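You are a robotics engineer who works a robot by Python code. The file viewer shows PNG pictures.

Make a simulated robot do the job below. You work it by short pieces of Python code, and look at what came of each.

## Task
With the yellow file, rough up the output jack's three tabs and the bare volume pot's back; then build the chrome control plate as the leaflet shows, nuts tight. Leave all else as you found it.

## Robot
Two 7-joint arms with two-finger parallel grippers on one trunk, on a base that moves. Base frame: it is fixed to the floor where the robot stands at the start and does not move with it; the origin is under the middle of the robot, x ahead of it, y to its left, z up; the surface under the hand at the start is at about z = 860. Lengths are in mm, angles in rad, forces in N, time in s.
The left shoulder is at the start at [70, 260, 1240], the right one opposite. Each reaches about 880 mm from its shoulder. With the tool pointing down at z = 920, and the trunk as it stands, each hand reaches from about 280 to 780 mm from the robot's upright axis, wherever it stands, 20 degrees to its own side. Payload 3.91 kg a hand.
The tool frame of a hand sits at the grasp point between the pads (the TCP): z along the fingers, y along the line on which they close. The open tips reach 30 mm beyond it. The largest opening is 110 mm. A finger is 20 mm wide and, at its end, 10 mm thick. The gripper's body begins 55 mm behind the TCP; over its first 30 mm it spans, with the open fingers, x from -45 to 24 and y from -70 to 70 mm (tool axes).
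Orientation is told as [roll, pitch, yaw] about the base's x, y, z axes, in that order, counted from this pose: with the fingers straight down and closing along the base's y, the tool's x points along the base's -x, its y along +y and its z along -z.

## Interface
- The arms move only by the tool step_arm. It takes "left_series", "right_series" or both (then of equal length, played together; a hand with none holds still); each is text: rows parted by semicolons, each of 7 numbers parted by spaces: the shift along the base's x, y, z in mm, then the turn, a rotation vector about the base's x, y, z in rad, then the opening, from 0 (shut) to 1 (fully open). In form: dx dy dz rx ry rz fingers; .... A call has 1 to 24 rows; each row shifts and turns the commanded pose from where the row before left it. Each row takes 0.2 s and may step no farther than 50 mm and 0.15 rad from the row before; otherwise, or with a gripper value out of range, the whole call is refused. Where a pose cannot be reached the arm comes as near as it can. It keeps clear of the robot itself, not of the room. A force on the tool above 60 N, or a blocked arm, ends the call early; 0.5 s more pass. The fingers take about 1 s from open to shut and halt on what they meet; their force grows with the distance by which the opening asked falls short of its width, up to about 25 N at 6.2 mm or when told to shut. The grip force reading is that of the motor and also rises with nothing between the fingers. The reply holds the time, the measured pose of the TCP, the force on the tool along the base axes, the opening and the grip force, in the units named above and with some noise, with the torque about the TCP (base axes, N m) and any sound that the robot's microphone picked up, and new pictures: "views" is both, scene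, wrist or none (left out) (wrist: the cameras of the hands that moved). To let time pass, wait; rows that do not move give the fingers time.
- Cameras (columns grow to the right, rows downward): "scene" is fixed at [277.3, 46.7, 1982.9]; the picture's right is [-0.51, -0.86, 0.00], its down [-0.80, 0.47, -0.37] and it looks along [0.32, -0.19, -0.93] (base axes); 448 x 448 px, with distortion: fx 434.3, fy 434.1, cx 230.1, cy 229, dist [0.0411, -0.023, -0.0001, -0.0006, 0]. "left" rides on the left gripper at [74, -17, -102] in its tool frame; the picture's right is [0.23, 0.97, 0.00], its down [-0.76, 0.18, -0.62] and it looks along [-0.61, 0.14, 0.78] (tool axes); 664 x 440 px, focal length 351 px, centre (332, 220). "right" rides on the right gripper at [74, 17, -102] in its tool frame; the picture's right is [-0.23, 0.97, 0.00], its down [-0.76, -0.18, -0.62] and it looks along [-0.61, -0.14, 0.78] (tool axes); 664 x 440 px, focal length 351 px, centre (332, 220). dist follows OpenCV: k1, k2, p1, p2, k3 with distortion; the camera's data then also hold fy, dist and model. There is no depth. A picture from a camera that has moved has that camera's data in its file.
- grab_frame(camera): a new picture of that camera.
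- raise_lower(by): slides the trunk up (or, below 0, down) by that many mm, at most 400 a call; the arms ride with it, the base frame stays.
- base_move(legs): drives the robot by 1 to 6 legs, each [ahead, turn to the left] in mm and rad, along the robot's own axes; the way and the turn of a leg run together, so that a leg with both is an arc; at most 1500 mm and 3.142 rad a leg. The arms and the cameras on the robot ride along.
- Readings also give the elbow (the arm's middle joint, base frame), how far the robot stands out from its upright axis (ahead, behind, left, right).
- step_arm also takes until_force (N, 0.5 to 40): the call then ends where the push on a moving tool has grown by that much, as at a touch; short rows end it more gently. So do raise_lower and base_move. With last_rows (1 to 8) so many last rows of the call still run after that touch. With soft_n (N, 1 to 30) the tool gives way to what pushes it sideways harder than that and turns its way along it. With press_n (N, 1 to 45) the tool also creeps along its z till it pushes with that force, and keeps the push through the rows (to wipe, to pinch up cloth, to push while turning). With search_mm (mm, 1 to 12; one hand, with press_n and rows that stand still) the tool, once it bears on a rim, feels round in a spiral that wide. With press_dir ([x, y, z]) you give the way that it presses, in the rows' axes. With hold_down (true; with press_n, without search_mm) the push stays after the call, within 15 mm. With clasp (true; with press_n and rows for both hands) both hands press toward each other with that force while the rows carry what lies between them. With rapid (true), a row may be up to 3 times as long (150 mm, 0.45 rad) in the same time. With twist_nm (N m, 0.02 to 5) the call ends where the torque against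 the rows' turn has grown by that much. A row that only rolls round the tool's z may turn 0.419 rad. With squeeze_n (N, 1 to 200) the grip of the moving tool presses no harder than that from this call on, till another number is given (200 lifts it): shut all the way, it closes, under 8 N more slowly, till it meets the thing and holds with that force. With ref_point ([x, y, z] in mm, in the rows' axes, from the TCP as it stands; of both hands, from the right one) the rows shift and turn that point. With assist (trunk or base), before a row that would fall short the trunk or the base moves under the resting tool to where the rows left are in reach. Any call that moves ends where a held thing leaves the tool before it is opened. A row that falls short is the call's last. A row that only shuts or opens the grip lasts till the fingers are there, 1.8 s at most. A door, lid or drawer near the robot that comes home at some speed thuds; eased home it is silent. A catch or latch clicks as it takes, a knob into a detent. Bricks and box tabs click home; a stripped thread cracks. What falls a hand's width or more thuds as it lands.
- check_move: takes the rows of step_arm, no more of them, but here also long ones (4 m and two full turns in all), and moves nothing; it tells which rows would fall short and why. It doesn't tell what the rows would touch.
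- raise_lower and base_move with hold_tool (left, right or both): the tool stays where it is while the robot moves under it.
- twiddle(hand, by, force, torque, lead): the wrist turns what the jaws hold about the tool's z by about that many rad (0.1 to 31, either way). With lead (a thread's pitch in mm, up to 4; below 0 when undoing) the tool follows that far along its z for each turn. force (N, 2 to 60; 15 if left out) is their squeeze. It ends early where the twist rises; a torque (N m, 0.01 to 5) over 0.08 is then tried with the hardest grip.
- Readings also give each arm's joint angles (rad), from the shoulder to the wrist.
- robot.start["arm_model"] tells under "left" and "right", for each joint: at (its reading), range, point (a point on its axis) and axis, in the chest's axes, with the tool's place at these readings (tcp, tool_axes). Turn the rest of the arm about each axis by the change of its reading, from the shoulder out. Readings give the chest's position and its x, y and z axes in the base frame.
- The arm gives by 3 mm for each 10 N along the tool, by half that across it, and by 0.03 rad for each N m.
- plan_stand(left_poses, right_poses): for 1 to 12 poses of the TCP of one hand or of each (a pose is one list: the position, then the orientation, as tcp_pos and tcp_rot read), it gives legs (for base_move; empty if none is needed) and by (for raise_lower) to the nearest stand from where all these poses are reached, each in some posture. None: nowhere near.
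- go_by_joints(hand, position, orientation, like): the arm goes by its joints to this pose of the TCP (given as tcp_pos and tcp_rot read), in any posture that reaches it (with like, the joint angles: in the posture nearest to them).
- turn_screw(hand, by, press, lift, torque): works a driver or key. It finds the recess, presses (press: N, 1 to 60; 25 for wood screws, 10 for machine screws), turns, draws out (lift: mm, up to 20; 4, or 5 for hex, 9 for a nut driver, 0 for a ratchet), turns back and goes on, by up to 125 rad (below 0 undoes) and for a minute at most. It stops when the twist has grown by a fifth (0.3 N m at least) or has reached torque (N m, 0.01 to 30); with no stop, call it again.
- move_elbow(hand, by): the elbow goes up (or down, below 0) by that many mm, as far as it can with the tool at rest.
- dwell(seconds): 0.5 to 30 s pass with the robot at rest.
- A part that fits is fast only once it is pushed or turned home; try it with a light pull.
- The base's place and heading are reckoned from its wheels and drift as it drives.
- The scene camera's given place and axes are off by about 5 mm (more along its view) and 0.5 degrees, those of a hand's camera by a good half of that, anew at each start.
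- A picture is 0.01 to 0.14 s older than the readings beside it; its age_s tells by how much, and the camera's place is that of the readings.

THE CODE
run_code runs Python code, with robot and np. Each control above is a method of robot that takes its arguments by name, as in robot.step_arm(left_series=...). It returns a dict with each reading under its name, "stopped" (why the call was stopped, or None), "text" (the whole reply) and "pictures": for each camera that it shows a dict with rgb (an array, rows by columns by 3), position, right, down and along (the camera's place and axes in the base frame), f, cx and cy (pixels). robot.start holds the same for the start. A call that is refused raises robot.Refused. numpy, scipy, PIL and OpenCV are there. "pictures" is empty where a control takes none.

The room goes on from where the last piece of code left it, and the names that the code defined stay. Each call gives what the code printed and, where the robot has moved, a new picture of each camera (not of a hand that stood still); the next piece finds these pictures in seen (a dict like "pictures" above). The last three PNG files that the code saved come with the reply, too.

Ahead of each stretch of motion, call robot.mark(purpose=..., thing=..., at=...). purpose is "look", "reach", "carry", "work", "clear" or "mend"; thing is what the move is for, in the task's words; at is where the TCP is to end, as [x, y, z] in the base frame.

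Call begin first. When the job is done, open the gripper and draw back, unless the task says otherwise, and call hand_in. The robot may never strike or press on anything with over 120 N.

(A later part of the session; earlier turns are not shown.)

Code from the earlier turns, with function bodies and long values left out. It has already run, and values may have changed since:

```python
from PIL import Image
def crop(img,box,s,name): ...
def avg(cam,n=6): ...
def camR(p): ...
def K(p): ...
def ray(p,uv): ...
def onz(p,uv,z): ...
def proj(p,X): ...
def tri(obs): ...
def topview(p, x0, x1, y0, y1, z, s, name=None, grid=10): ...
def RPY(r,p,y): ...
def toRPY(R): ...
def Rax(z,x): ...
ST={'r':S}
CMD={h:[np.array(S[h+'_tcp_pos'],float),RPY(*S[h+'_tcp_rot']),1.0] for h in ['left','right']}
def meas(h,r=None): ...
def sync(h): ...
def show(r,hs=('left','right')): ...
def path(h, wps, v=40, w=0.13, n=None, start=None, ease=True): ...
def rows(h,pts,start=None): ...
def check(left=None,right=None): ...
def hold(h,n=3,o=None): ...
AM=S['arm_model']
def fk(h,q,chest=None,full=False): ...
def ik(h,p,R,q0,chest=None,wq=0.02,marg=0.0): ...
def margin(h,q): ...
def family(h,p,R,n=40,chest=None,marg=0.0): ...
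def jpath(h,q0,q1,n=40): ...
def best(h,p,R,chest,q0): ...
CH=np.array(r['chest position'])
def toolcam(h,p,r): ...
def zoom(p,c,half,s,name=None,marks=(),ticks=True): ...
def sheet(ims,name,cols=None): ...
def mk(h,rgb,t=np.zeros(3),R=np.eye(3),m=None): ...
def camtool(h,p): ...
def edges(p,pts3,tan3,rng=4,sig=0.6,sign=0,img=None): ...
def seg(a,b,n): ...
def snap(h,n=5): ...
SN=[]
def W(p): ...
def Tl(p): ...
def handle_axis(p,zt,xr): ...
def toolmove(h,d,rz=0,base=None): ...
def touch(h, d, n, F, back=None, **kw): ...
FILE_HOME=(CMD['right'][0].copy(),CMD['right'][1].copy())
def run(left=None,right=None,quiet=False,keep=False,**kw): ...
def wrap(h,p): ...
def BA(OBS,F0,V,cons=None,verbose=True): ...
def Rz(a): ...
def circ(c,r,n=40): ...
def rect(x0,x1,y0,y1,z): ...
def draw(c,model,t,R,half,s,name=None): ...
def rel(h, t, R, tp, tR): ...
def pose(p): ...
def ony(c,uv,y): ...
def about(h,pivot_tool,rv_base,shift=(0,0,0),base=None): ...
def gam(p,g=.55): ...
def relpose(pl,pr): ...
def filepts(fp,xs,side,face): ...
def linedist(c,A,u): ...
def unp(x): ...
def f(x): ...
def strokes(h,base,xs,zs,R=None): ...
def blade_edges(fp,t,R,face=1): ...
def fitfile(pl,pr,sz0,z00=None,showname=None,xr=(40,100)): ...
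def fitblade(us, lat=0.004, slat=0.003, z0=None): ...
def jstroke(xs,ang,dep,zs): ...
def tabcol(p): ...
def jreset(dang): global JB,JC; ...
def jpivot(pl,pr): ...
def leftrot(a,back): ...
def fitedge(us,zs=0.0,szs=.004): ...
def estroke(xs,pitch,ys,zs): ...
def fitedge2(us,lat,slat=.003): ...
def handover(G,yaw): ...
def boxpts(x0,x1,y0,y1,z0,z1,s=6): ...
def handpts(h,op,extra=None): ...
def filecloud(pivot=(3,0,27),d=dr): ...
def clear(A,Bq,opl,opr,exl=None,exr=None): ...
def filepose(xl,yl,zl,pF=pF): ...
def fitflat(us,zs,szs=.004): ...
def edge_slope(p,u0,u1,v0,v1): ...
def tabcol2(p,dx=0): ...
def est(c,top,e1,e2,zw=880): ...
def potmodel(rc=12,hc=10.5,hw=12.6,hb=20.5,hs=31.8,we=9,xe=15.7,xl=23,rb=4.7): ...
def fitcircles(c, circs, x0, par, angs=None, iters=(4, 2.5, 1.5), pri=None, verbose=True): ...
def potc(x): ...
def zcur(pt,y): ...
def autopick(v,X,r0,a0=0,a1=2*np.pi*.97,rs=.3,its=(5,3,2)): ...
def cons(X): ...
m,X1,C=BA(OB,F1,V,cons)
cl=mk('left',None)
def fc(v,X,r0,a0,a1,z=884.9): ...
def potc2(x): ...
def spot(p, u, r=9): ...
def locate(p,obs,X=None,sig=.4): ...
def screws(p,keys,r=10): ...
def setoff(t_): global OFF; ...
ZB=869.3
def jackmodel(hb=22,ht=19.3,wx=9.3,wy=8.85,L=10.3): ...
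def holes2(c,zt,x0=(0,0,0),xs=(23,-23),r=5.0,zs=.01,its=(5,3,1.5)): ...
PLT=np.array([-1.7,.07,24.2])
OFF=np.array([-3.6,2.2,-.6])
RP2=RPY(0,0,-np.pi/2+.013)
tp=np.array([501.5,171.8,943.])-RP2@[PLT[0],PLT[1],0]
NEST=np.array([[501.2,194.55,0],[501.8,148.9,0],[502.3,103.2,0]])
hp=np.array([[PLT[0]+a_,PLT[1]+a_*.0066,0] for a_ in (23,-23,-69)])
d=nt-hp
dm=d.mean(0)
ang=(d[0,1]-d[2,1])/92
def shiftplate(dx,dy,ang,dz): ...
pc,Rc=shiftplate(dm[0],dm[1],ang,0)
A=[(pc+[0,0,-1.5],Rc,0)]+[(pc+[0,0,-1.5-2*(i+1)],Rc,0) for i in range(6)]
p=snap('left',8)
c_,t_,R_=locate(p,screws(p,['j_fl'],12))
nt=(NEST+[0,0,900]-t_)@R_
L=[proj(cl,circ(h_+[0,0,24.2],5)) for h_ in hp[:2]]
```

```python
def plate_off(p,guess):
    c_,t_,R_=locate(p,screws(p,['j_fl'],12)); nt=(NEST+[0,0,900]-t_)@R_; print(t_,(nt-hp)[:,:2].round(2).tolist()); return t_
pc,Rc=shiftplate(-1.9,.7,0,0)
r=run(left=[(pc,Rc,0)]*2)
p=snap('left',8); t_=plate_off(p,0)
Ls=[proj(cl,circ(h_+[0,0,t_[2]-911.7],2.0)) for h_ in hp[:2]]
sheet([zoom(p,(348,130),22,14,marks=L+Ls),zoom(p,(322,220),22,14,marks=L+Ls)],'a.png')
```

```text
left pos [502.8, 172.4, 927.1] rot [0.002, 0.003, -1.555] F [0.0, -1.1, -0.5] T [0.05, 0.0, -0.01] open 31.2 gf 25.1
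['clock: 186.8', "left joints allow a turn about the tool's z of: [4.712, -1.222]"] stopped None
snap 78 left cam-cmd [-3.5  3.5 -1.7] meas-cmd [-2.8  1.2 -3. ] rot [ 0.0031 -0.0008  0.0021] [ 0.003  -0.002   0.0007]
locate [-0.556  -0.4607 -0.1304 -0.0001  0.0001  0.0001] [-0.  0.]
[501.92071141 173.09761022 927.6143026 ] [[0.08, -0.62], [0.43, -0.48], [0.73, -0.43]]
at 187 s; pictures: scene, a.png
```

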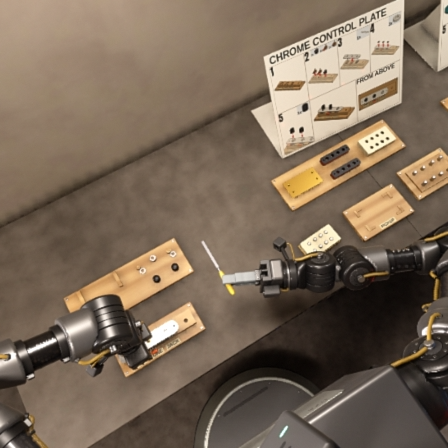

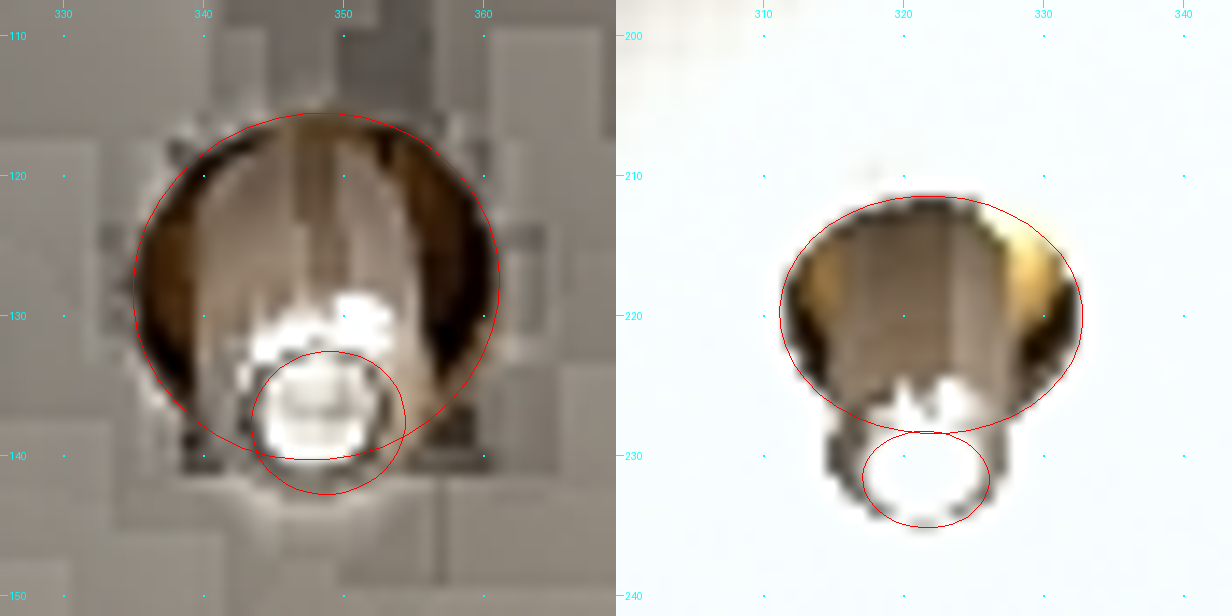

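```python
pc,Rc=shiftplate(.15,-.3,0,0)
r=run(left=[(pc,Rc,0)]*10,press_n=3,keep=(0,0,1))
p=snap('left',8); t_=plate_off(p,0)
Ls=[proj(cl,circ(h_+[0,0,t_[2]-911.7],2.0)) for h_ in hp[:2]]
sheet([zoom(p,(348,130),22,14,marks=L+Ls),zoom(p,(322,225),22,14,marks=L+Ls)],'a.png')
q=snap('right',6); zoom(q,(470,115),(70,60),9,'b.png')
```

```text
left pos [500.0, 173.5, 919.0] rot [0.002, 0.001, -1.555] F [-0.2, 0.7, 1.7] T [-0.09, 0.0, -0.01] open 31.2 gf 25.1
['clock: 189.0', "left joints allow a turn about the tool's z of: [4.712, -1.222]"] stopped None
snap 79 left cam-cmd [-3.1  2.6  0.6] meas-cmd [-5.3  2.1  0. ] rot [ 0.0024  0.0001 -0.0002] [ 0.001  -0.002   0.0007]
locate [-0.0134 -0.6556  0.0692 -0.0001 -0.     -0.0001] [-0.  0.]
[501.08381574 173.0971975  919.38066291] [[0.12, 0.2], [0.46, 0.41], [0.76, 0.51]]
snap 80 right cam-cmd [-3.3 -1.7 -0.8] meas-cmd [-1.7 -0.9  0.1] rot [0.0015 0.0048 0.003 ] [-0.0008  0.0026  0.0024]
at 189 s; pictures: scene, left, a.png, b.png
```

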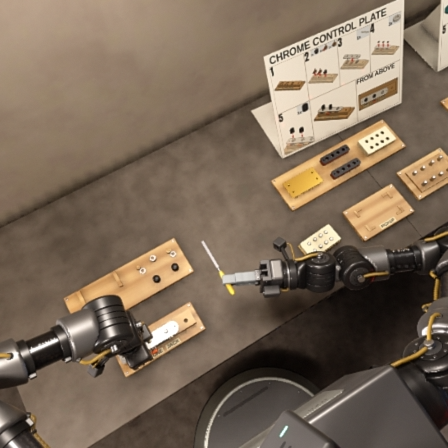

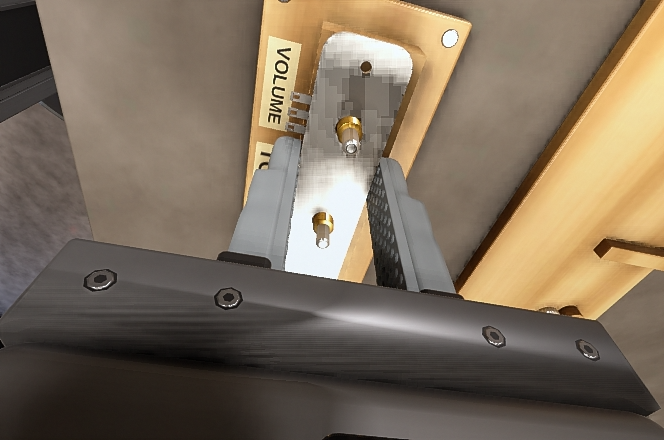

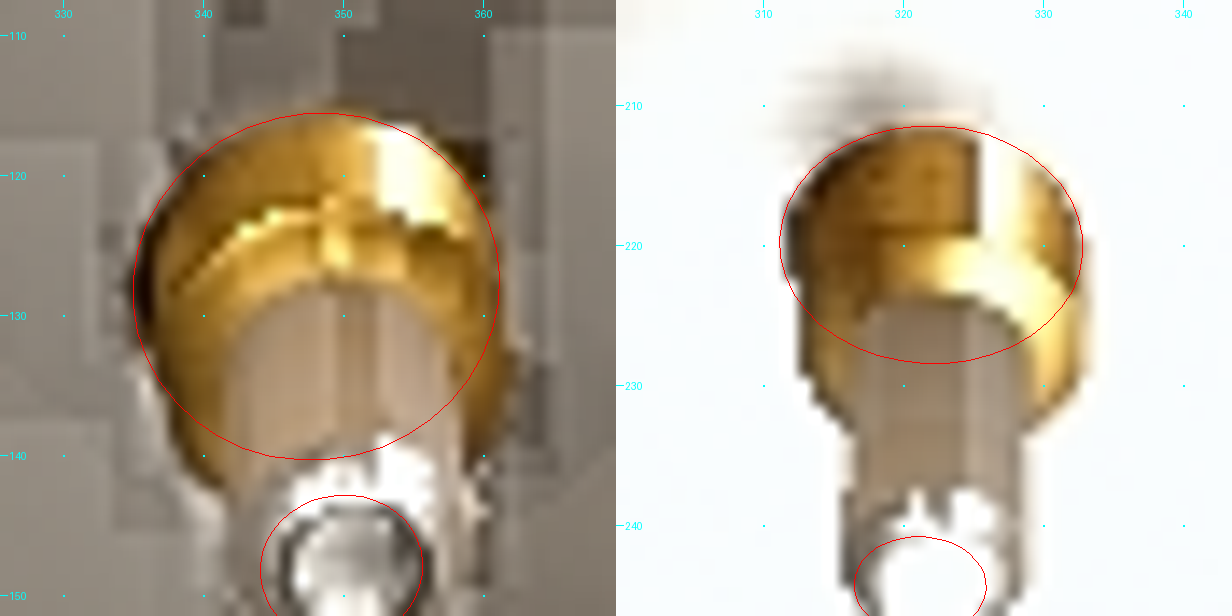

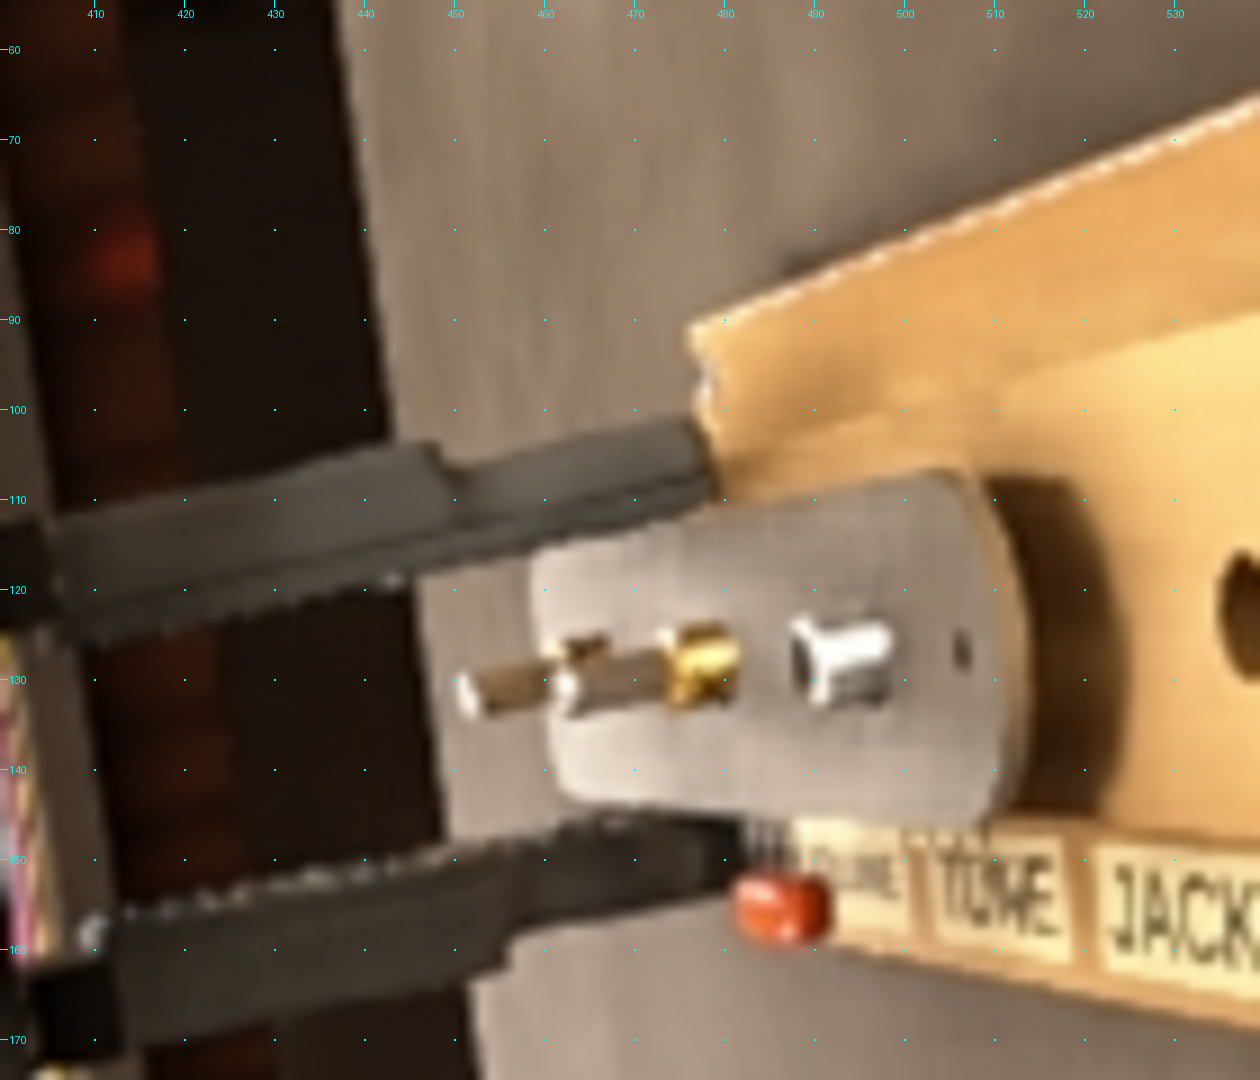

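```python
setoff(t_)
p_,R_,_=CMD['left']
robot.mark(purpose='clear',thing='chrome control plate',at=(p_+[0,0,36]).round(1).tolist())
A=[(p_,R_,.37),(p_,R_,.37)]+path('left',[(p_+[0,0,36],R_,.37)],n=4,start=(p_,R_,.37))
r=run(left=A,quiet=True)
ppr=snap('left',6); zoom(ppr,(335,120),(80,120),4,'c.png')
ims=[]
for k in (3,4,71,55):
    c=W(SN[k]) if k!=3 else C['L3'][0]
    for X in ((683,86,873),(690,43,877),(683,-5,873)):
        u=proj(c,X); ims.append(zoom(c,u,32,6))
sheet(ims[:6],'a.png',3);sheet(ims[6:],'b.png',3)
```

```text
OFF [-4.24  1.72  0.38]
snap 81 left cam-cmd [-3.3  1.4  1.4] meas-cmd [-4.9  2.9  0. ] rot [-0.0008 -0.0015  0.0005] [ 0.001  -0.002   0.0007]
at 191 s; pictures: scene, left, c.png, a.png, b.png
```

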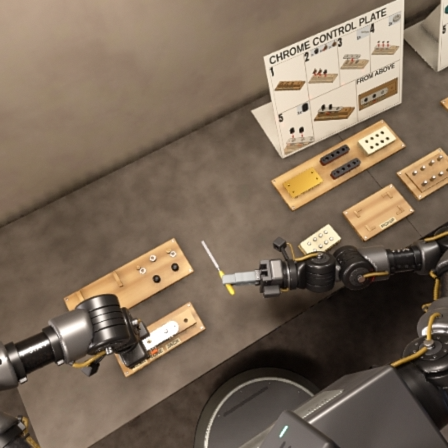

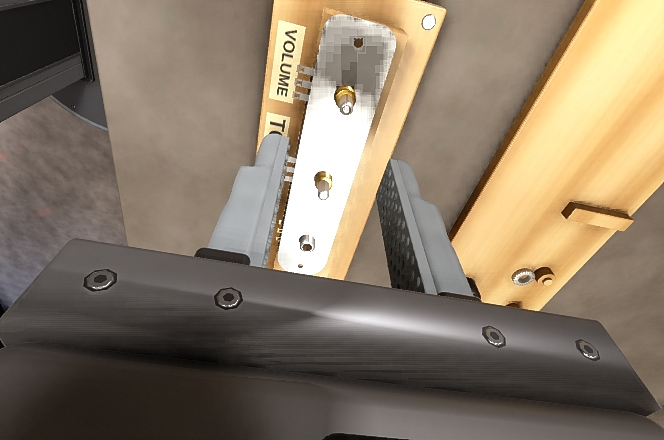

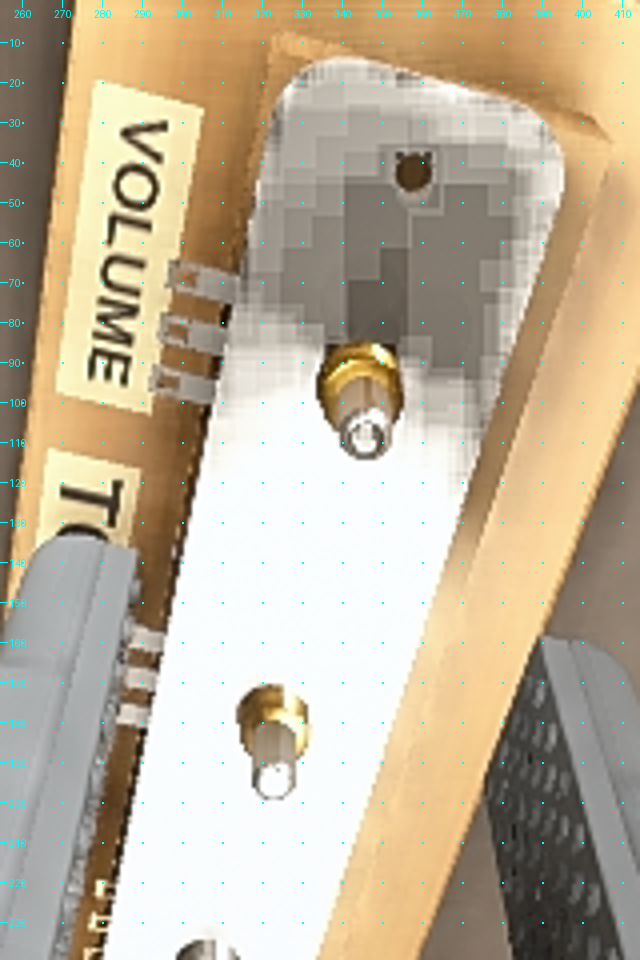

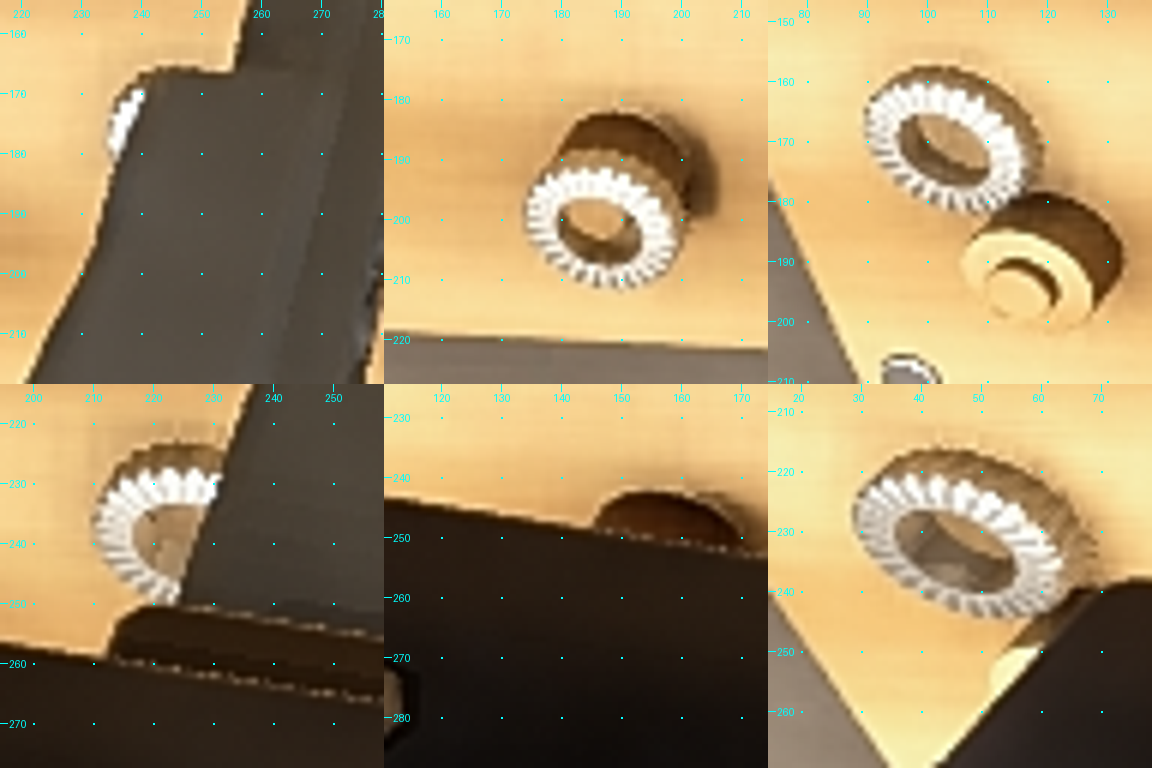

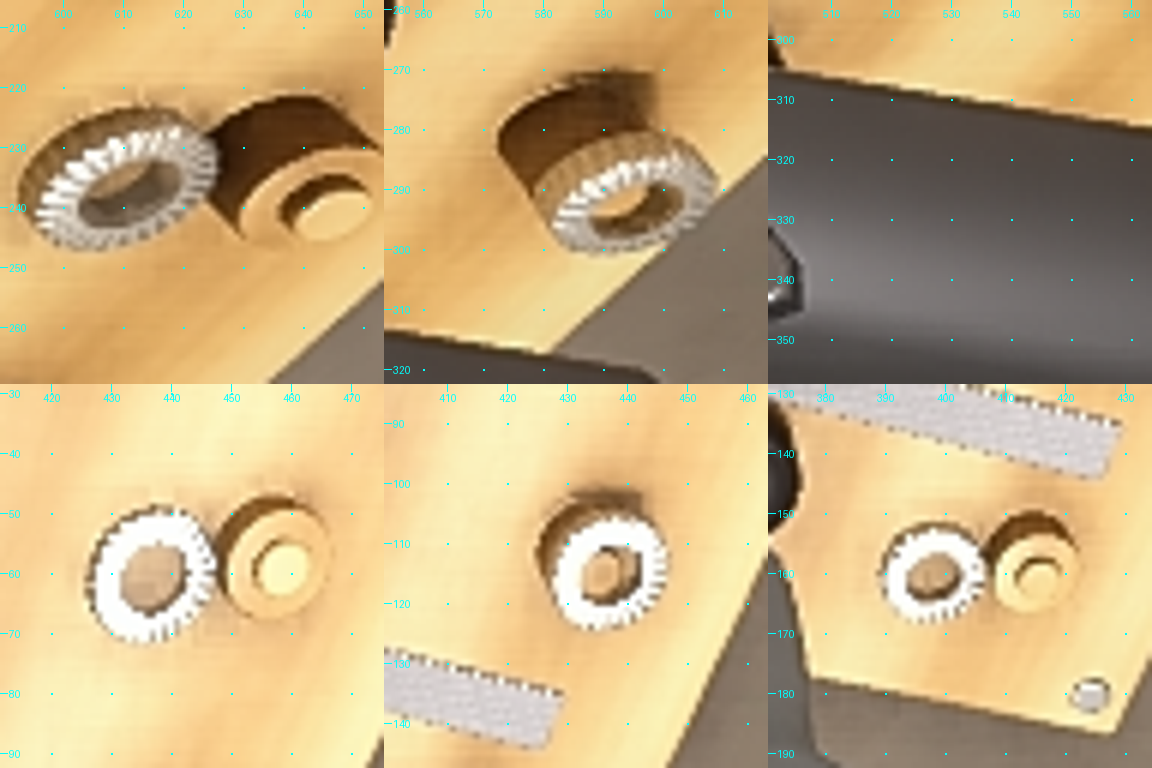

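```python
def Wp(k): return mk(SN[k]['h'],SN[k]['rgb'],*pose(SN[k]))
c71,c55,c4,c3=Wp(71),Wp(55),Wp(4),C['L3'][0]
NA=tri([(c71,(610.3,236.5)),(c55,(436.7,60))]); NB=tri([(c3,(186.7,201.3)),(c71,(595,292.3)),(c55,(436.8,114.7))]); NC=tri([(c3,(103.3,171)),(c4,(45.7,232)),(c55,(397.8,160))])
PA=tri([(c71,(645,241)),(c55,(458.3,59.3))]); PC=tri([(c3,(115,196)),(c55,(415.3,160.7))])
for n_ in (NA,NB,NC,PA,PC): print(n_)
def nutmodel(h=4.2,R_=8.2): return [circ((0,0,0),R_),circ((0,0,-h),R_),circ((0,0,0),4.5)]
def knobmodel(R_=9.3,h=15,H=19): return [circ((0,0,0),R_),circ((0,0,h),R_),circ((0,0,H-1),R_*.5)]
K1=np.array([638,62,ZB]);K2=np.array([642,5,ZB])
sheet([draw(c3,nutmodel(),NB[0],np.eye(3),32,6),draw(c4,nutmodel(),NC[0],np.eye(3),32,6),draw(c71,nutmodel(),NA[0],np.eye(3),32,6)]+[draw(c,knobmodel(),K_,np.eye(3),48,4) for K_ in (K1,K2) for c in (c3,c4,Wp(72))],'a.png',3)
```

```text
(array([676.9,  84.5, 872.3]), [array([ 0.2, -0.1]), array([-0.1,  0.1])])
(array([691.9,  46.1, 880.5]), [array([-0.4,  0.1]), array([ 0.2, -0.2]), array([-0. , -0.1])])
(array([678.1,  -5.9, 871.5]), [array([ 0.3, -0.1]), array([-1. , -0.3]), array([ 0.3, -0.1])])
(array([690.7,  90.1, 878.8]), [array([-0.2,  0.1]), array([ 0.1, -0.1])])
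(array([690.8,   1.3, 880.4]), [array([-0.3, -0.1]), array([ 0.1, -0.1])])
at 191 s; pictures: a.png
```

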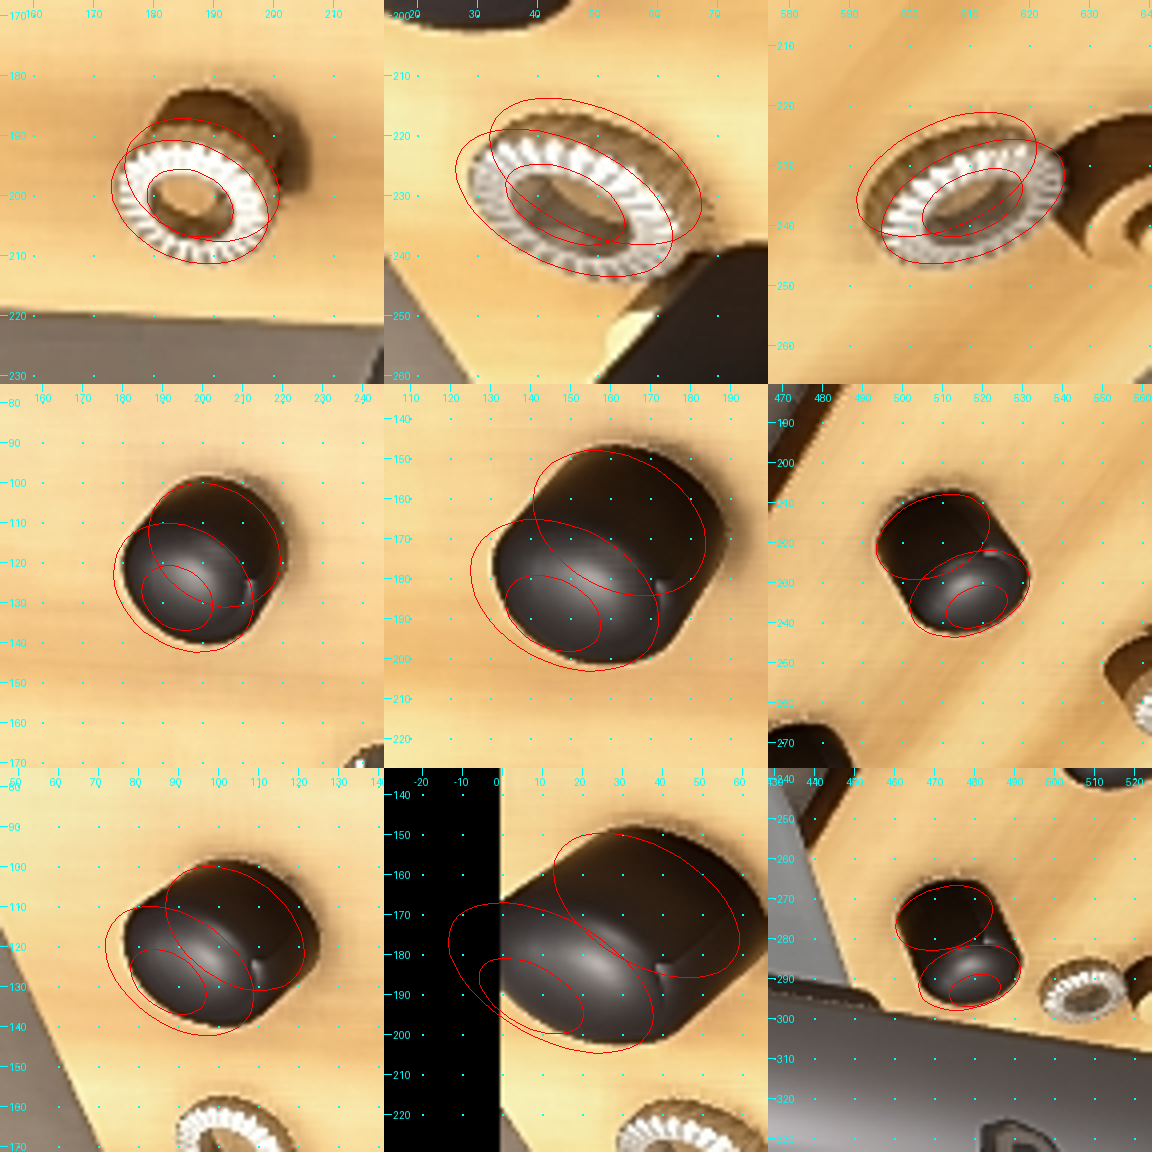

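```python
print({k:np.round(v,1) for k,v in X1.items()})
print(NA,NB,NC, FILE_HOME)
p=snap('left'); Image.fromarray(p['rgb']).resize((1328,880),Image.BICUBIC).save('a.png')
q=robot.grab_frame(camera='scene')['pictures']['scene']; Image.fromarray(q['rgb']).resize((896,896),Image.BICUBIC).save('b.png')
```

```text
{'b_fl': array([522.4, 224. , 884.9]), 'b_fr': array([525.1,  29.1, 884.9]), 'b_nl': array([483.9, 223.4, 884.9]), 'b_nr': array([486.2,  28.9, 884.9]), 'h1': array([688.5, 269.8, 879.3]), 'h2': array([689.9, 131.7, 879.4]), 'hole': array([502.8,  49.2, 884.9]), 'j_fl': array([533.7, 229.5, 869.5]), 'j_fr': array([536.1,  23.8, 869.5]), 'j_nl': array([467.9, 228.9, 869.5]), 'j_nr': array([470.5,  23. , 869.5]), 'jb': array([627.1, 136.9, 899.4]), 'q_fl': array([512. , 112.7, 884.9]), 'q_fr': array([512.2,  93.9, 884.9]), 'q_nl': array([492.3, 112.4, 884.9]), 'q_nr': array([492.6,  93.9, 884.9]), 's_fl': array([708.5, 284. , 869.3]), 's_fr': array([711.3, -21.8, 869.3]), 's_nl': array([612.5, 282.9, 869.3]), 's_nr': array([615.6, -22.8, 869.3]), 'ts': array([638.5, 255.2, 901. ]), 'vs': array([639.9, 207.7, 900.9])}
(array([676.9,  84.5, 872.3]), [array([ 0.2, -0.1]), array([-0.1,  0.1])]) (array([691.9,  46.1, 880.5]), [array([-0.4,  0.1]), array([ 0.2, -0.2]), array([-0. , -0.1])]) (array([678.1,  -5.9, 871.5]), [array([ 0.3, -0.1]), array([-1. , -0.3]), array([ 0.3, -0.1])]) (array([ 477.68058308, -159.99009367,  889.3       ]), array([[ 0.94073679,  0.33913758, -0.        ],
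       [ 0.33913758, -0.94073679, -0.        ],
       [-0.        , -0.        , -1.        ]]))
snap 82 left cam-cmd [-3.3  1.4  1.4] meas-cmd [-4.9  2.9  0. ] rot [-0.0008 -0.0015  0.0005] [ 0.001  -0.002   0.0007]
at 191 s; pictures: a.png, b.png
```

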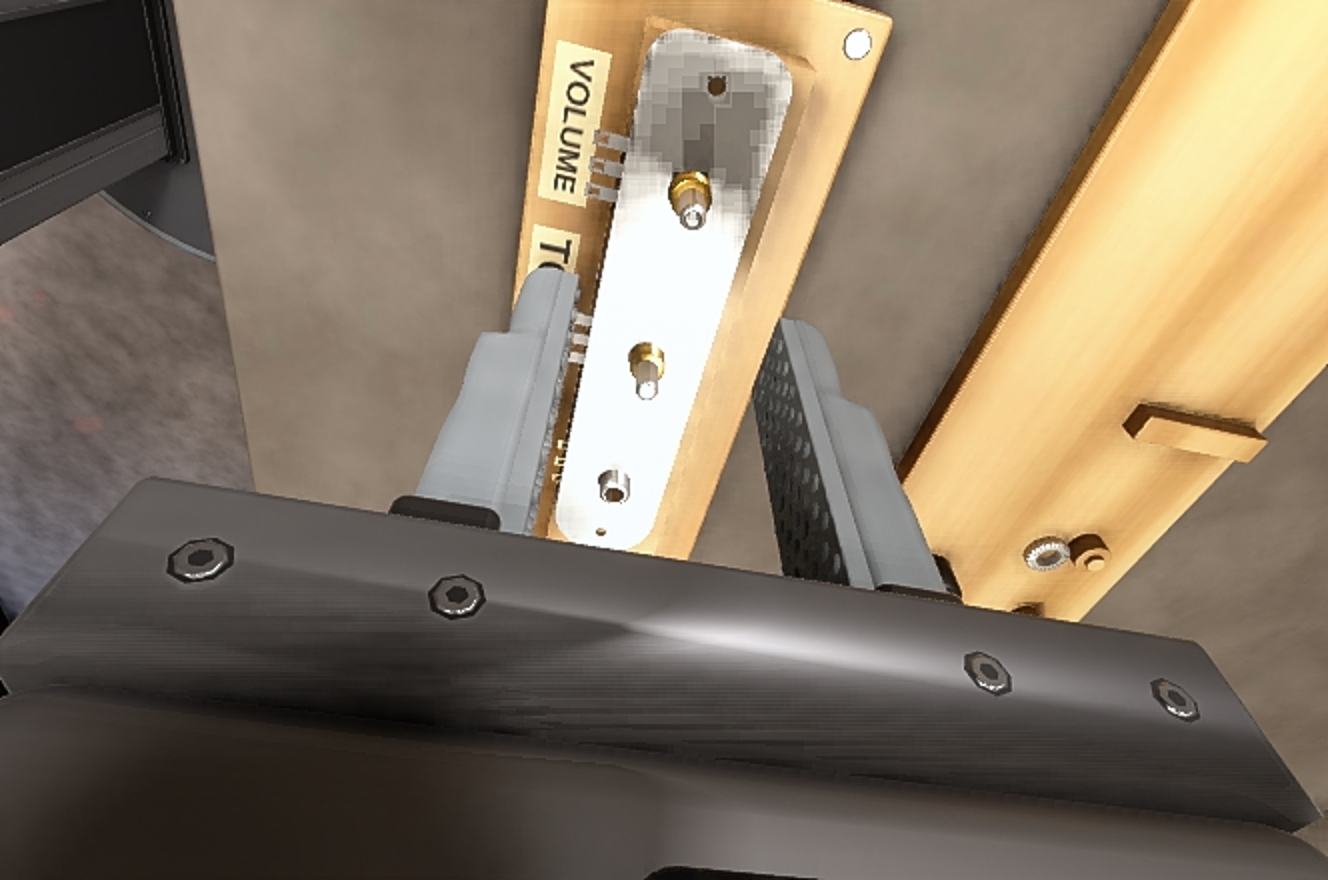

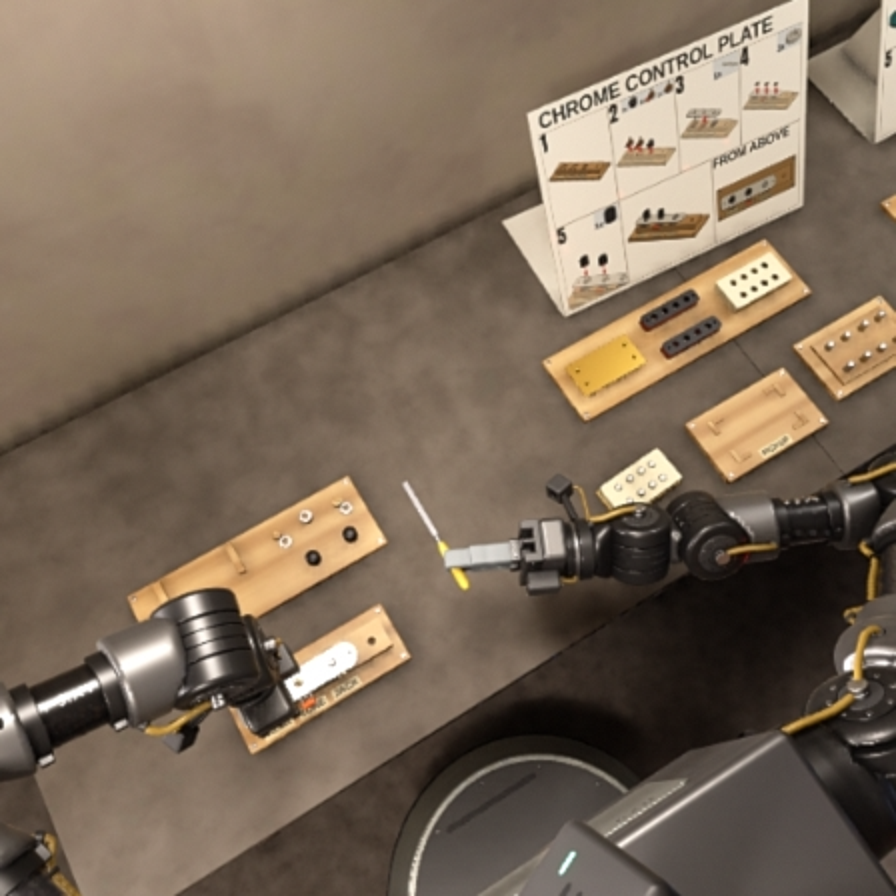

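```python
ims=[]
for k in range(len(SN)):
    c=Wp(k)
    out=[]
    for nm,X in (('A',NA[0]),('B',NB[0]),('C',NC[0])):
        u=proj(c,X); d=(X-c['position'])@c['along']
        if d>0 and 10<u[0]<654 and 10<u[1]<430 : out.append((nm,int(d),u.round(0).tolist()))
    if out: print(k,SN[k]['h'],out)
ims=[zoom(SN[82],(532,280),(30,30),12)]
sheet(ims,'a.png')
```

```text
3 left [('A', 226, [246.0, 179.0]), ('B', 227, [186.0, 202.0]), ('C', 223, [103.0, 172.0])]
4 left [('A', 179, [223.0, 238.0]), ('B', 181, [149.0, 268.0]), ('C', 178, [45.0, 232.0])]
5 left [('A', 179, [227.0, 239.0]), ('B', 181, [152.0, 268.0]), ('C', 178, [48.0, 233.0])]
18 left [('A', 255, [462.0, 30.0]), ('B', 274, [461.0, 91.0]), ('C', 310, [417.0, 142.0])]
20 left [('A', 252, [465.0, 28.0]), ('B', 271, [463.0, 89.0]), ('C', 308, [419.0, 141.0])]
22 left [('A', 252, [468.0, 28.0]), ('B', 271, [466.0, 89.0]), ('C', 307, [421.0, 141.0])]
24 left [('A', 181, [230.0, 241.0]), ('B', 183, [156.0, 270.0]), ('C', 179, [53.0, 235.0])]
25 left [('A', 387, [490.0, 198.0]), ('B', 405, [453.0, 212.0]), ('C', 429, [409.0, 197.0])]
26 right [('A', 342, [466.0, 192.0]), ('B', 311, [510.0, 196.0]), ('C', 274, [550.0, 241.0])]
27 left [('A', 353, [505.0, 219.0]), ('B', 371, [464.0, 234.0]), ('C', 394, [416.0, 217.0])]
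29 right [('A', 335, [468.0, 193.0]), ('B', 304, [514.0, 197.0]), ('C', 267, [555.0, 244.0])]
31 right [('A', 336, [464.0, 194.0]), ('B', 305, [509.0, 198.0]), ('C', 267, [549.0, 245.0])]
32 left [('A', 181, [231.0, 241.0]), ('B', 183, [157.0, 270.0]), ('C', 179, [53.0, 234.0])]
33 left [('A', 254, [448.0, 52.0]), ('B', 273, [447.0, 111.0]), ('C', 309, [405.0, 160.0])]
35 left [('A', 254, [448.0, 50.0]), ('B', 272, [448.0, 110.0]), ('C', 309, [405.0, 159.0])]
37 left [('A', 253, [449.0, 51.0]), ('B', 272, [449.0, 110.0]), ('C', 308, [406.0, 159.0])]
39 left [('A', 253, [450.0, 48.0]), ('B', 272, [449.0, 108.0]), ('C', 309, [407.0, 157.0])]
40 left [('A', 181, [229.0, 242.0]), ('B', 182, [155.0, 271.0]), ('C', 179, [51.0, 235.0])]
41 left [('A', 244, [267.0, 302.0]), ('B', 262, [256.0, 345.0]), ('C', 290, [211.0, 358.0])]
42 left [('A', 234, [266.0, 317.0]), ('B', 252, [254.0, 360.0]), ('C', 279, [208.0, 372.0])]
43 left [('A', 233, [265.0, 316.0]), ('B', 251, [254.0, 360.0]), ('C', 279, [208.0, 372.0])]
44 left [('A', 233, [265.0, 317.0]), ('B', 252, [254.0, 360.0]), ('C', 279, [208.0, 372.0])]
45 left [('A', 275, [438.0, 62.0]), ('B', 294, [438.0, 116.0]), ('C', 331, [399.0, 161.0])]
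47 left [('A', 276, [437.0, 61.0]), ('B', 294, [437.0, 115.0]), ('C', 331, [398.0, 160.0])]
49 left [('A', 275, [437.0, 62.0]), ('B', 294, [438.0, 116.0]), ('C', 331, [399.0, 161.0])]
51 left [('A', 275, [438.0, 61.0]), ('B', 294, [438.0, 115.0]), ('C', 330, [399.0, 160.0])]
53 left [('A', 275, [438.0, 61.0]), ('B', 294, [438.0, 115.0]), ('C', 330, [399.0, 160.0])]
55 left [('A', 274, [437.0, 60.0]), ('B', 293, [437.0, 115.0]), ('C', 330, [398.0, 160.0])]
57 left [('A', 291, [506.0, 291.0]), ('B', 310, [502.0, 328.0]), ('C', 346, [458.0, 349.0])]
59 left [('A', 271, [511.0, 321.0]), ('B', 290, [504.0, 359.0]), ('C', 326, [456.0, 377.0])]
60 left [('A', 263, [517.0, 331.0]), ('B', 282, [509.0, 369.0]), ('C', 318, [459.0, 386.0])]
61 left [('A', 285, [504.0, 303.0]), ('B', 304, [498.0, 341.0]), ('C', 340, [452.0, 360.0])]
62 left [('A', 269, [428.0, 332.0]), ('B', 284, [451.0, 366.0]), ('C', 324, [433.0, 387.0])]
63 left [('A', 260, [431.0, 349.0]), ('B', 274, [454.0, 383.0]), ('C', 315, [436.0, 403.0])]
64 left [('A', 242, [561.0, 276.0]), ('B', 261, [552.0, 322.0]), ('C', 297, [494.0, 347.0])]
65 left [('A', 237, [561.0, 285.0]), ('B', 256, [552.0, 331.0]), ('C', 292, [493.0, 355.0])]
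66 left [('A', 234, [565.0, 289.0]), ('B', 253, [555.0, 335.0]), ('C', 289, [496.0, 359.0])]
67 left [('A', 255, [543.0, 260.0]), ('B', 274, [535.0, 305.0]), ('C', 310, [482.0, 331.0])]
68 left [('A', 211, [411.0, 217.0]), ('B', 230, [424.0, 272.0]), ('C', 268, [388.0, 309.0])]
69 left [('A', 203, [413.0, 232.0]), ('B', 221, [427.0, 288.0]), ('C', 260, [390.0, 324.0])]
70 left [('A', 223, [593.0, 217.0]), ('B', 242, [580.0, 271.0]), ('C', 278, [515.0, 304.0])]
71 left [('A', 208, [611.0, 236.0]), ('B', 227, [595.0, 292.0]), ('C', 263, [524.0, 324.0])]
72 left [('A', 230, [581.0, 207.0]), ('B', 249, [569.0, 260.0]), ('C', 285, [507.0, 293.0])]
73 left [('A', 242, [268.0, 324.0]), ('B', 261, [280.0, 366.0]), ('C', 297, [255.0, 385.0])]
74 left [('A', 234, [266.0, 343.0]), ('B', 253, [278.0, 385.0]), ('C', 289, [253.0, 403.0])]
75 left [('A', 269, [285.0, 293.0]), ('B', 288, [295.0, 334.0]), ('C', 324, [271.0, 355.0])]
76 left [('A', 263, [531.0, 290.0]), ('B', 281, [524.0, 332.0]), ('C', 317, [473.0, 354.0])]
77 left [('A', 253, [539.0, 309.0]), ('B', 272, [532.0, 351.0]), ('C', 308, [479.0, 371.0])]
78 left [('A', 251, [539.0, 308.0]), ('B', 270, [531.0, 350.0]), ('C', 306, [478.0, 370.0])]
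79 left [('A', 244, [547.0, 318.0]), ('B', 263, [538.0, 360.0]), ('C', 300, [483.0, 380.0])]
81 left [('A', 273, [524.0, 278.0]), ('B', 292, [518.0, 319.0]), ('C', 328, [470.0, 341.0])]
82 left [('A', 273, [524.0, 278.0]), ('B', 292, [518.0, 319.0]), ('C', 328, [470.0, 341.0])]
at 191 s; pictures: a.png
```

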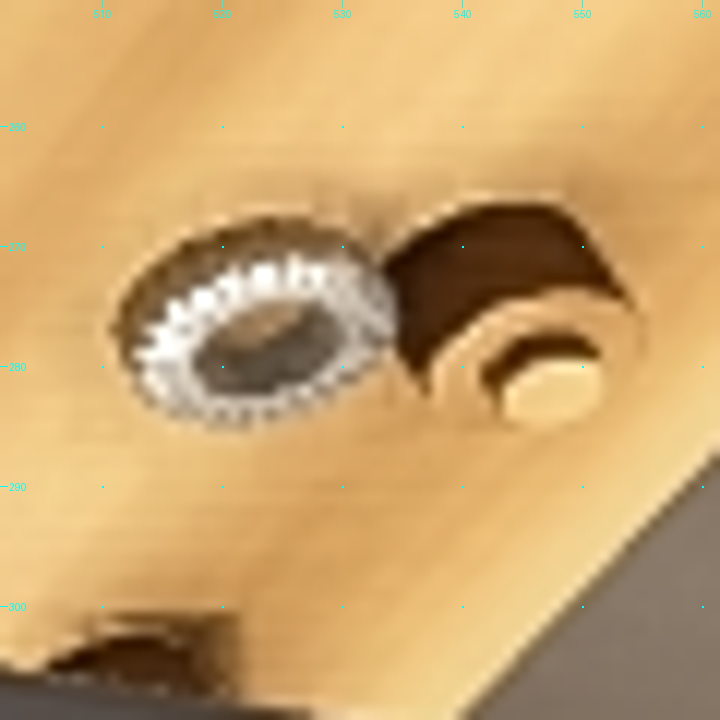

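```python
ims=[]
for k in (4,40,69,71):
    c=Wp(k)
    for X in (NA[0],NB[0],NC[0]):
        u=proj(c,X); ims.append(zoom(SN[k],u+[0,0],(36,30),6))
sheet(ims,'a.png',3)
```

```text
at 191 s; pictures: a.png
```

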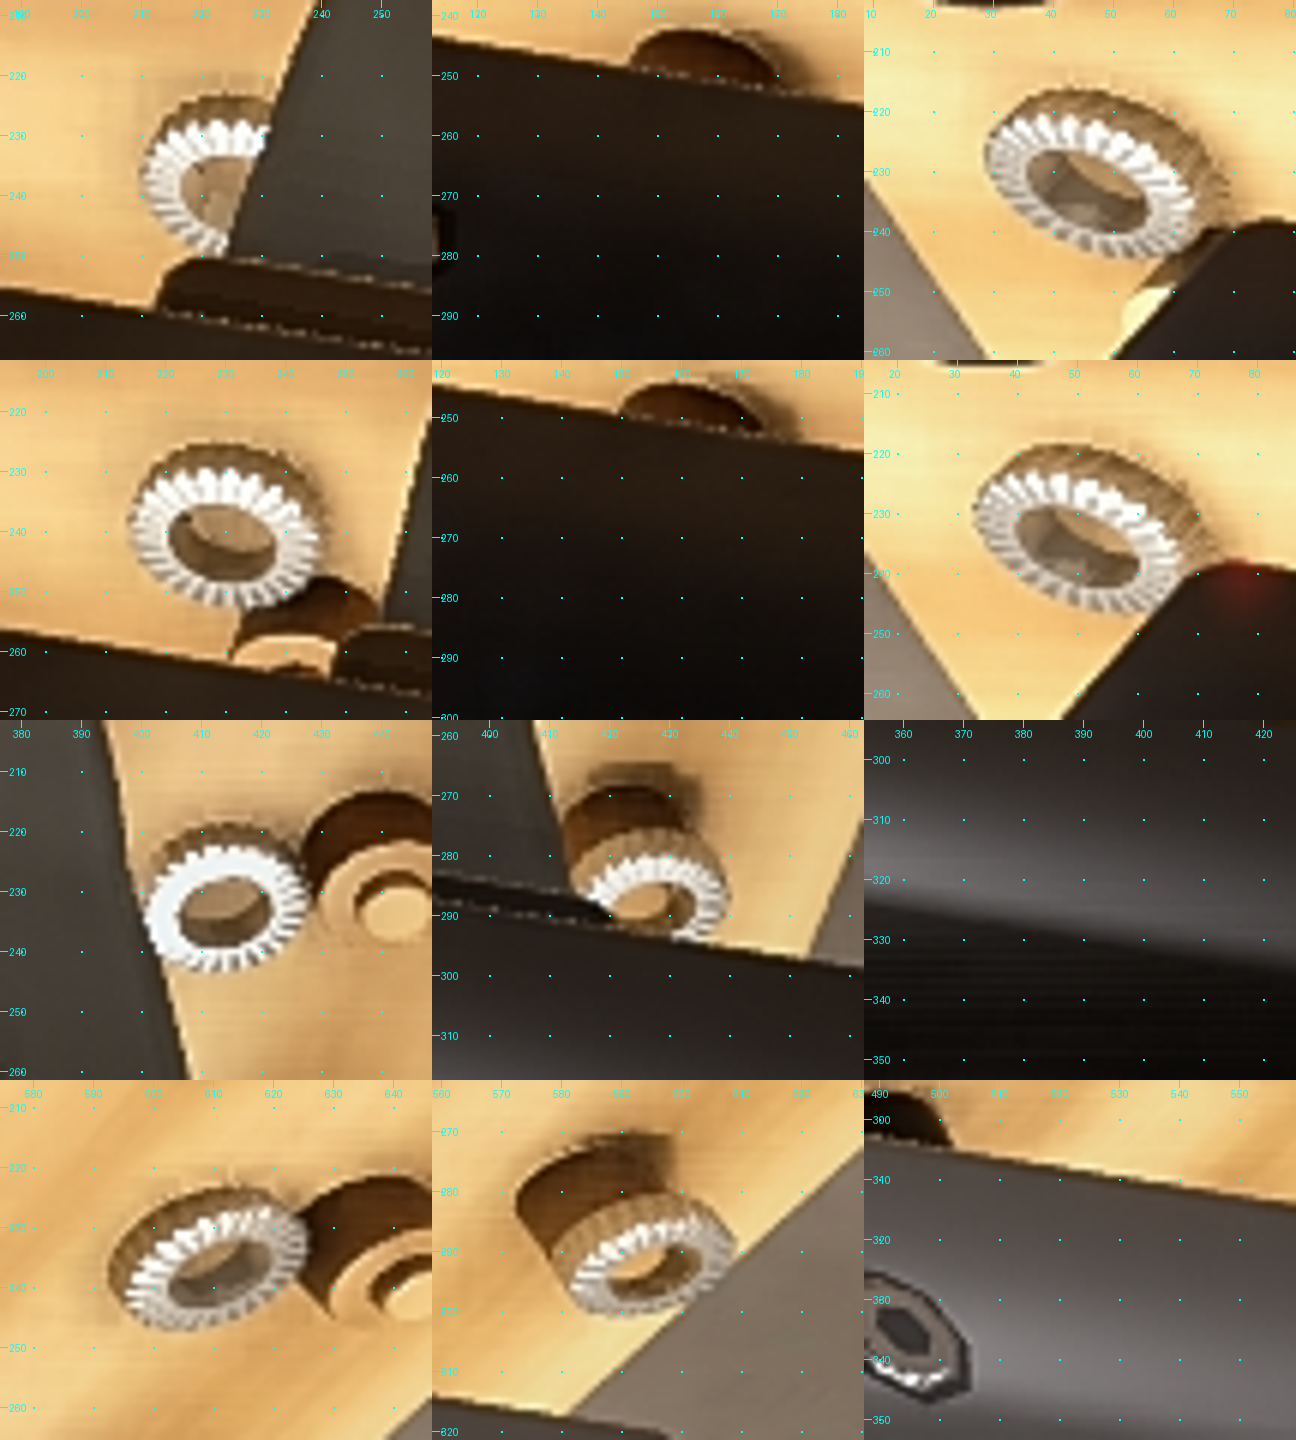

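```python
for k,X in ((40,NA[0]),(69,NA[0]),(71,NA[0]),(40,NC[0]),(4,NC[0])):
    c=Wp(k); v=c['position']-X; a=np.arctan2(v[1],v[0])
    f=lambda x:[((x[0],x[1],ZB+x[2]),x[3],a+1.5,a+2*np.pi-1.5),((x[0],x[1],ZB),x[3],a-1.2,a+1.2),((x[0],x[1],ZB+x[2]),x[4],0,6.2)]
    print(k,end=' '); x,E=fitcircles(c,f,[X[0],X[1],4,7.75,4.5],[3,3,1,1,1])
q0=np.array(ST['r']['left_joint angles'])
for nm,X,ys in (('A',NA[0],(0.39,0.3,-2.75)),('B',NB[0],(0,-.5,-1,-1.57)),('C',NC[0],(.52,.4,-2.62))):
    for y in ys:
        for z in (900,950):
            m,q=best('left',(X[0],X[1],z),RPY(0,0,y),CH,q0); print(nm,y,z,m,None if q is None else q.round(2))
print(np.round(AM['left']['range'],2))
```

```text
40 [678.88  84.22   0.98   7.68   4.67] [0.15 0.07 0.2  0.08 0.05] rms 0.35
69 [677.78  82.64   1.89   6.91   4.58] [0.08 0.15 0.22 0.1  0.06] rms 0.34
71 [676.75  84.17   3.97   7.9    4.58] [0.13 0.08 0.14 0.08 0.06] rms 0.17
40 [679.88  -8.21   0.57   7.93   4.72] [0.11 0.11 0.14 0.08 0.05] rms 0.34
4 [680.63  -7.35   0.71   7.89   4.72] [0.11 0.11 0.14 0.08 0.05] rms 0.32
A 0.39 900 0.0 [ 1.53  0.08 -1.8   1.11 -1.35  0.07  3.  ]
A 0.39 950 0.0 [ 1.58  0.09 -1.69  1.13 -1.47  0.06  3.  ]
A 0.3 900 0.1 [ 1.52  0.08 -1.78  1.1  -1.36  0.05  2.9 ]
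A 0.3 950 0.0 [ 1.64  0.09 -1.84  1.18 -1.36  0.17  2.97]
A -2.75 900 0.4 [ 1.69  0.03 -2.17  1.21 -1.04  0.31  0.06]
A -2.75 950 0.4 [ 1.79  0.04 -2.17  1.28 -1.06  0.37  0.09]
B 0 900 0.3 [ 1.61 -0.09 -2.07  0.97 -1.17  0.31  2.68]
B 0 950 0.2 [ 1.68 -0.06 -1.99  1.01 -1.27  0.32  2.67]
B -0.5 900 0.3 [ 1.61 -0.09 -2.07  0.97 -1.17  0.31  2.18]
B -0.5 950 0.3 [ 1.73 -0.07 -2.1   1.06 -1.17  0.4   2.24]
B -1 900 0.3 [ 1.64 -0.1  -2.15  1.   -1.1   0.36  1.74]
B -1 950 0.3 [ 1.73 -0.08 -2.11  1.06 -1.16  0.4   1.75]
B -1.57 900 0.3 [ 1.66 -0.1  -2.19  1.02 -1.06  0.39  1.2 ]
B -1.57 950 0.3 [ 1.78 -0.1  -2.23  1.11 -1.03  0.48  1.27]
C 0.52 900 0.0 [ 1.47 -0.2  -1.68  0.71 -1.43  0.    3.  ]
C 0.52 950 -1 None
C 0.4 900 0.0 [ 1.5  -0.2  -1.79  0.76 -1.38  0.11  2.94]
C 0.4 950 0.0 [ 1.6  -0.18 -1.8   0.84 -1.42  0.18  3.  ]
C -2.62 900 0.2 [ 1.57 -0.2  -1.99  0.85 -1.25  0.27  0.05]
C -2.62 950 0.2 [ 1.75 -0.2  -2.17  1.02 -1.1   0.48  0.23]
[[-1.15  2.97]
 [-0.4   2.57]
 [-2.57  2.57]
 [ 0.03  2.51]
 [-1.47  1.47]
 [-2.01  2.01]
 [-3.    3.  ]]
at 191 s; pictures: none, as the robot has not moved
```

```python
OFFB=np.array([-2.3,1.5,-.8])
yA=0.39-np.pi; RA=RPY(0,0,yA)
pA=np.array([676.8,84.3,ZB+30])
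robot.mark(purpose='reach',thing='first nut',at=pA.tolist())
pts=path('left',[((620,112,955),RPY(0,0,-2.45),.28),(pA+[0,0,24]-OFFB,RA,.24)],v=38)
check(left=pts)
r=run(left=pts+[pts[-1]])
p=snap('left'); c=Wp(len(SN)-1)
Image.fromarray(p['rgb']).resize((1328,880),Image.BICUBIC).save('a.png')
draw(c,nutmodel(4,7.9),np.array([676.8,84.3,ZB+4]),np.eye(3),(50,40),9,'b.png')
```

```text
every row is in reach
left pos [674.1, 84.5, 923.8] rot [0.003, -0.002, -2.746] F [0.5, -0.6, 0.6] T [-0.02, 0.03, 0.0] open 27.0 gf 0.0
['clock: 193.6', "left joints allow a turn about the tool's z of: [3.316, -3.142]"] stopped None
snap 83 left cam-cmd [-3.8  2.6  0. ] meas-cmd [-5.   1.7 -0.3] rot [-0.0038 -0.0008  0.0048] [-0.0035  0.0007  0.0056]
at 194 s; pictures: scene, left, a.png, b.png
```

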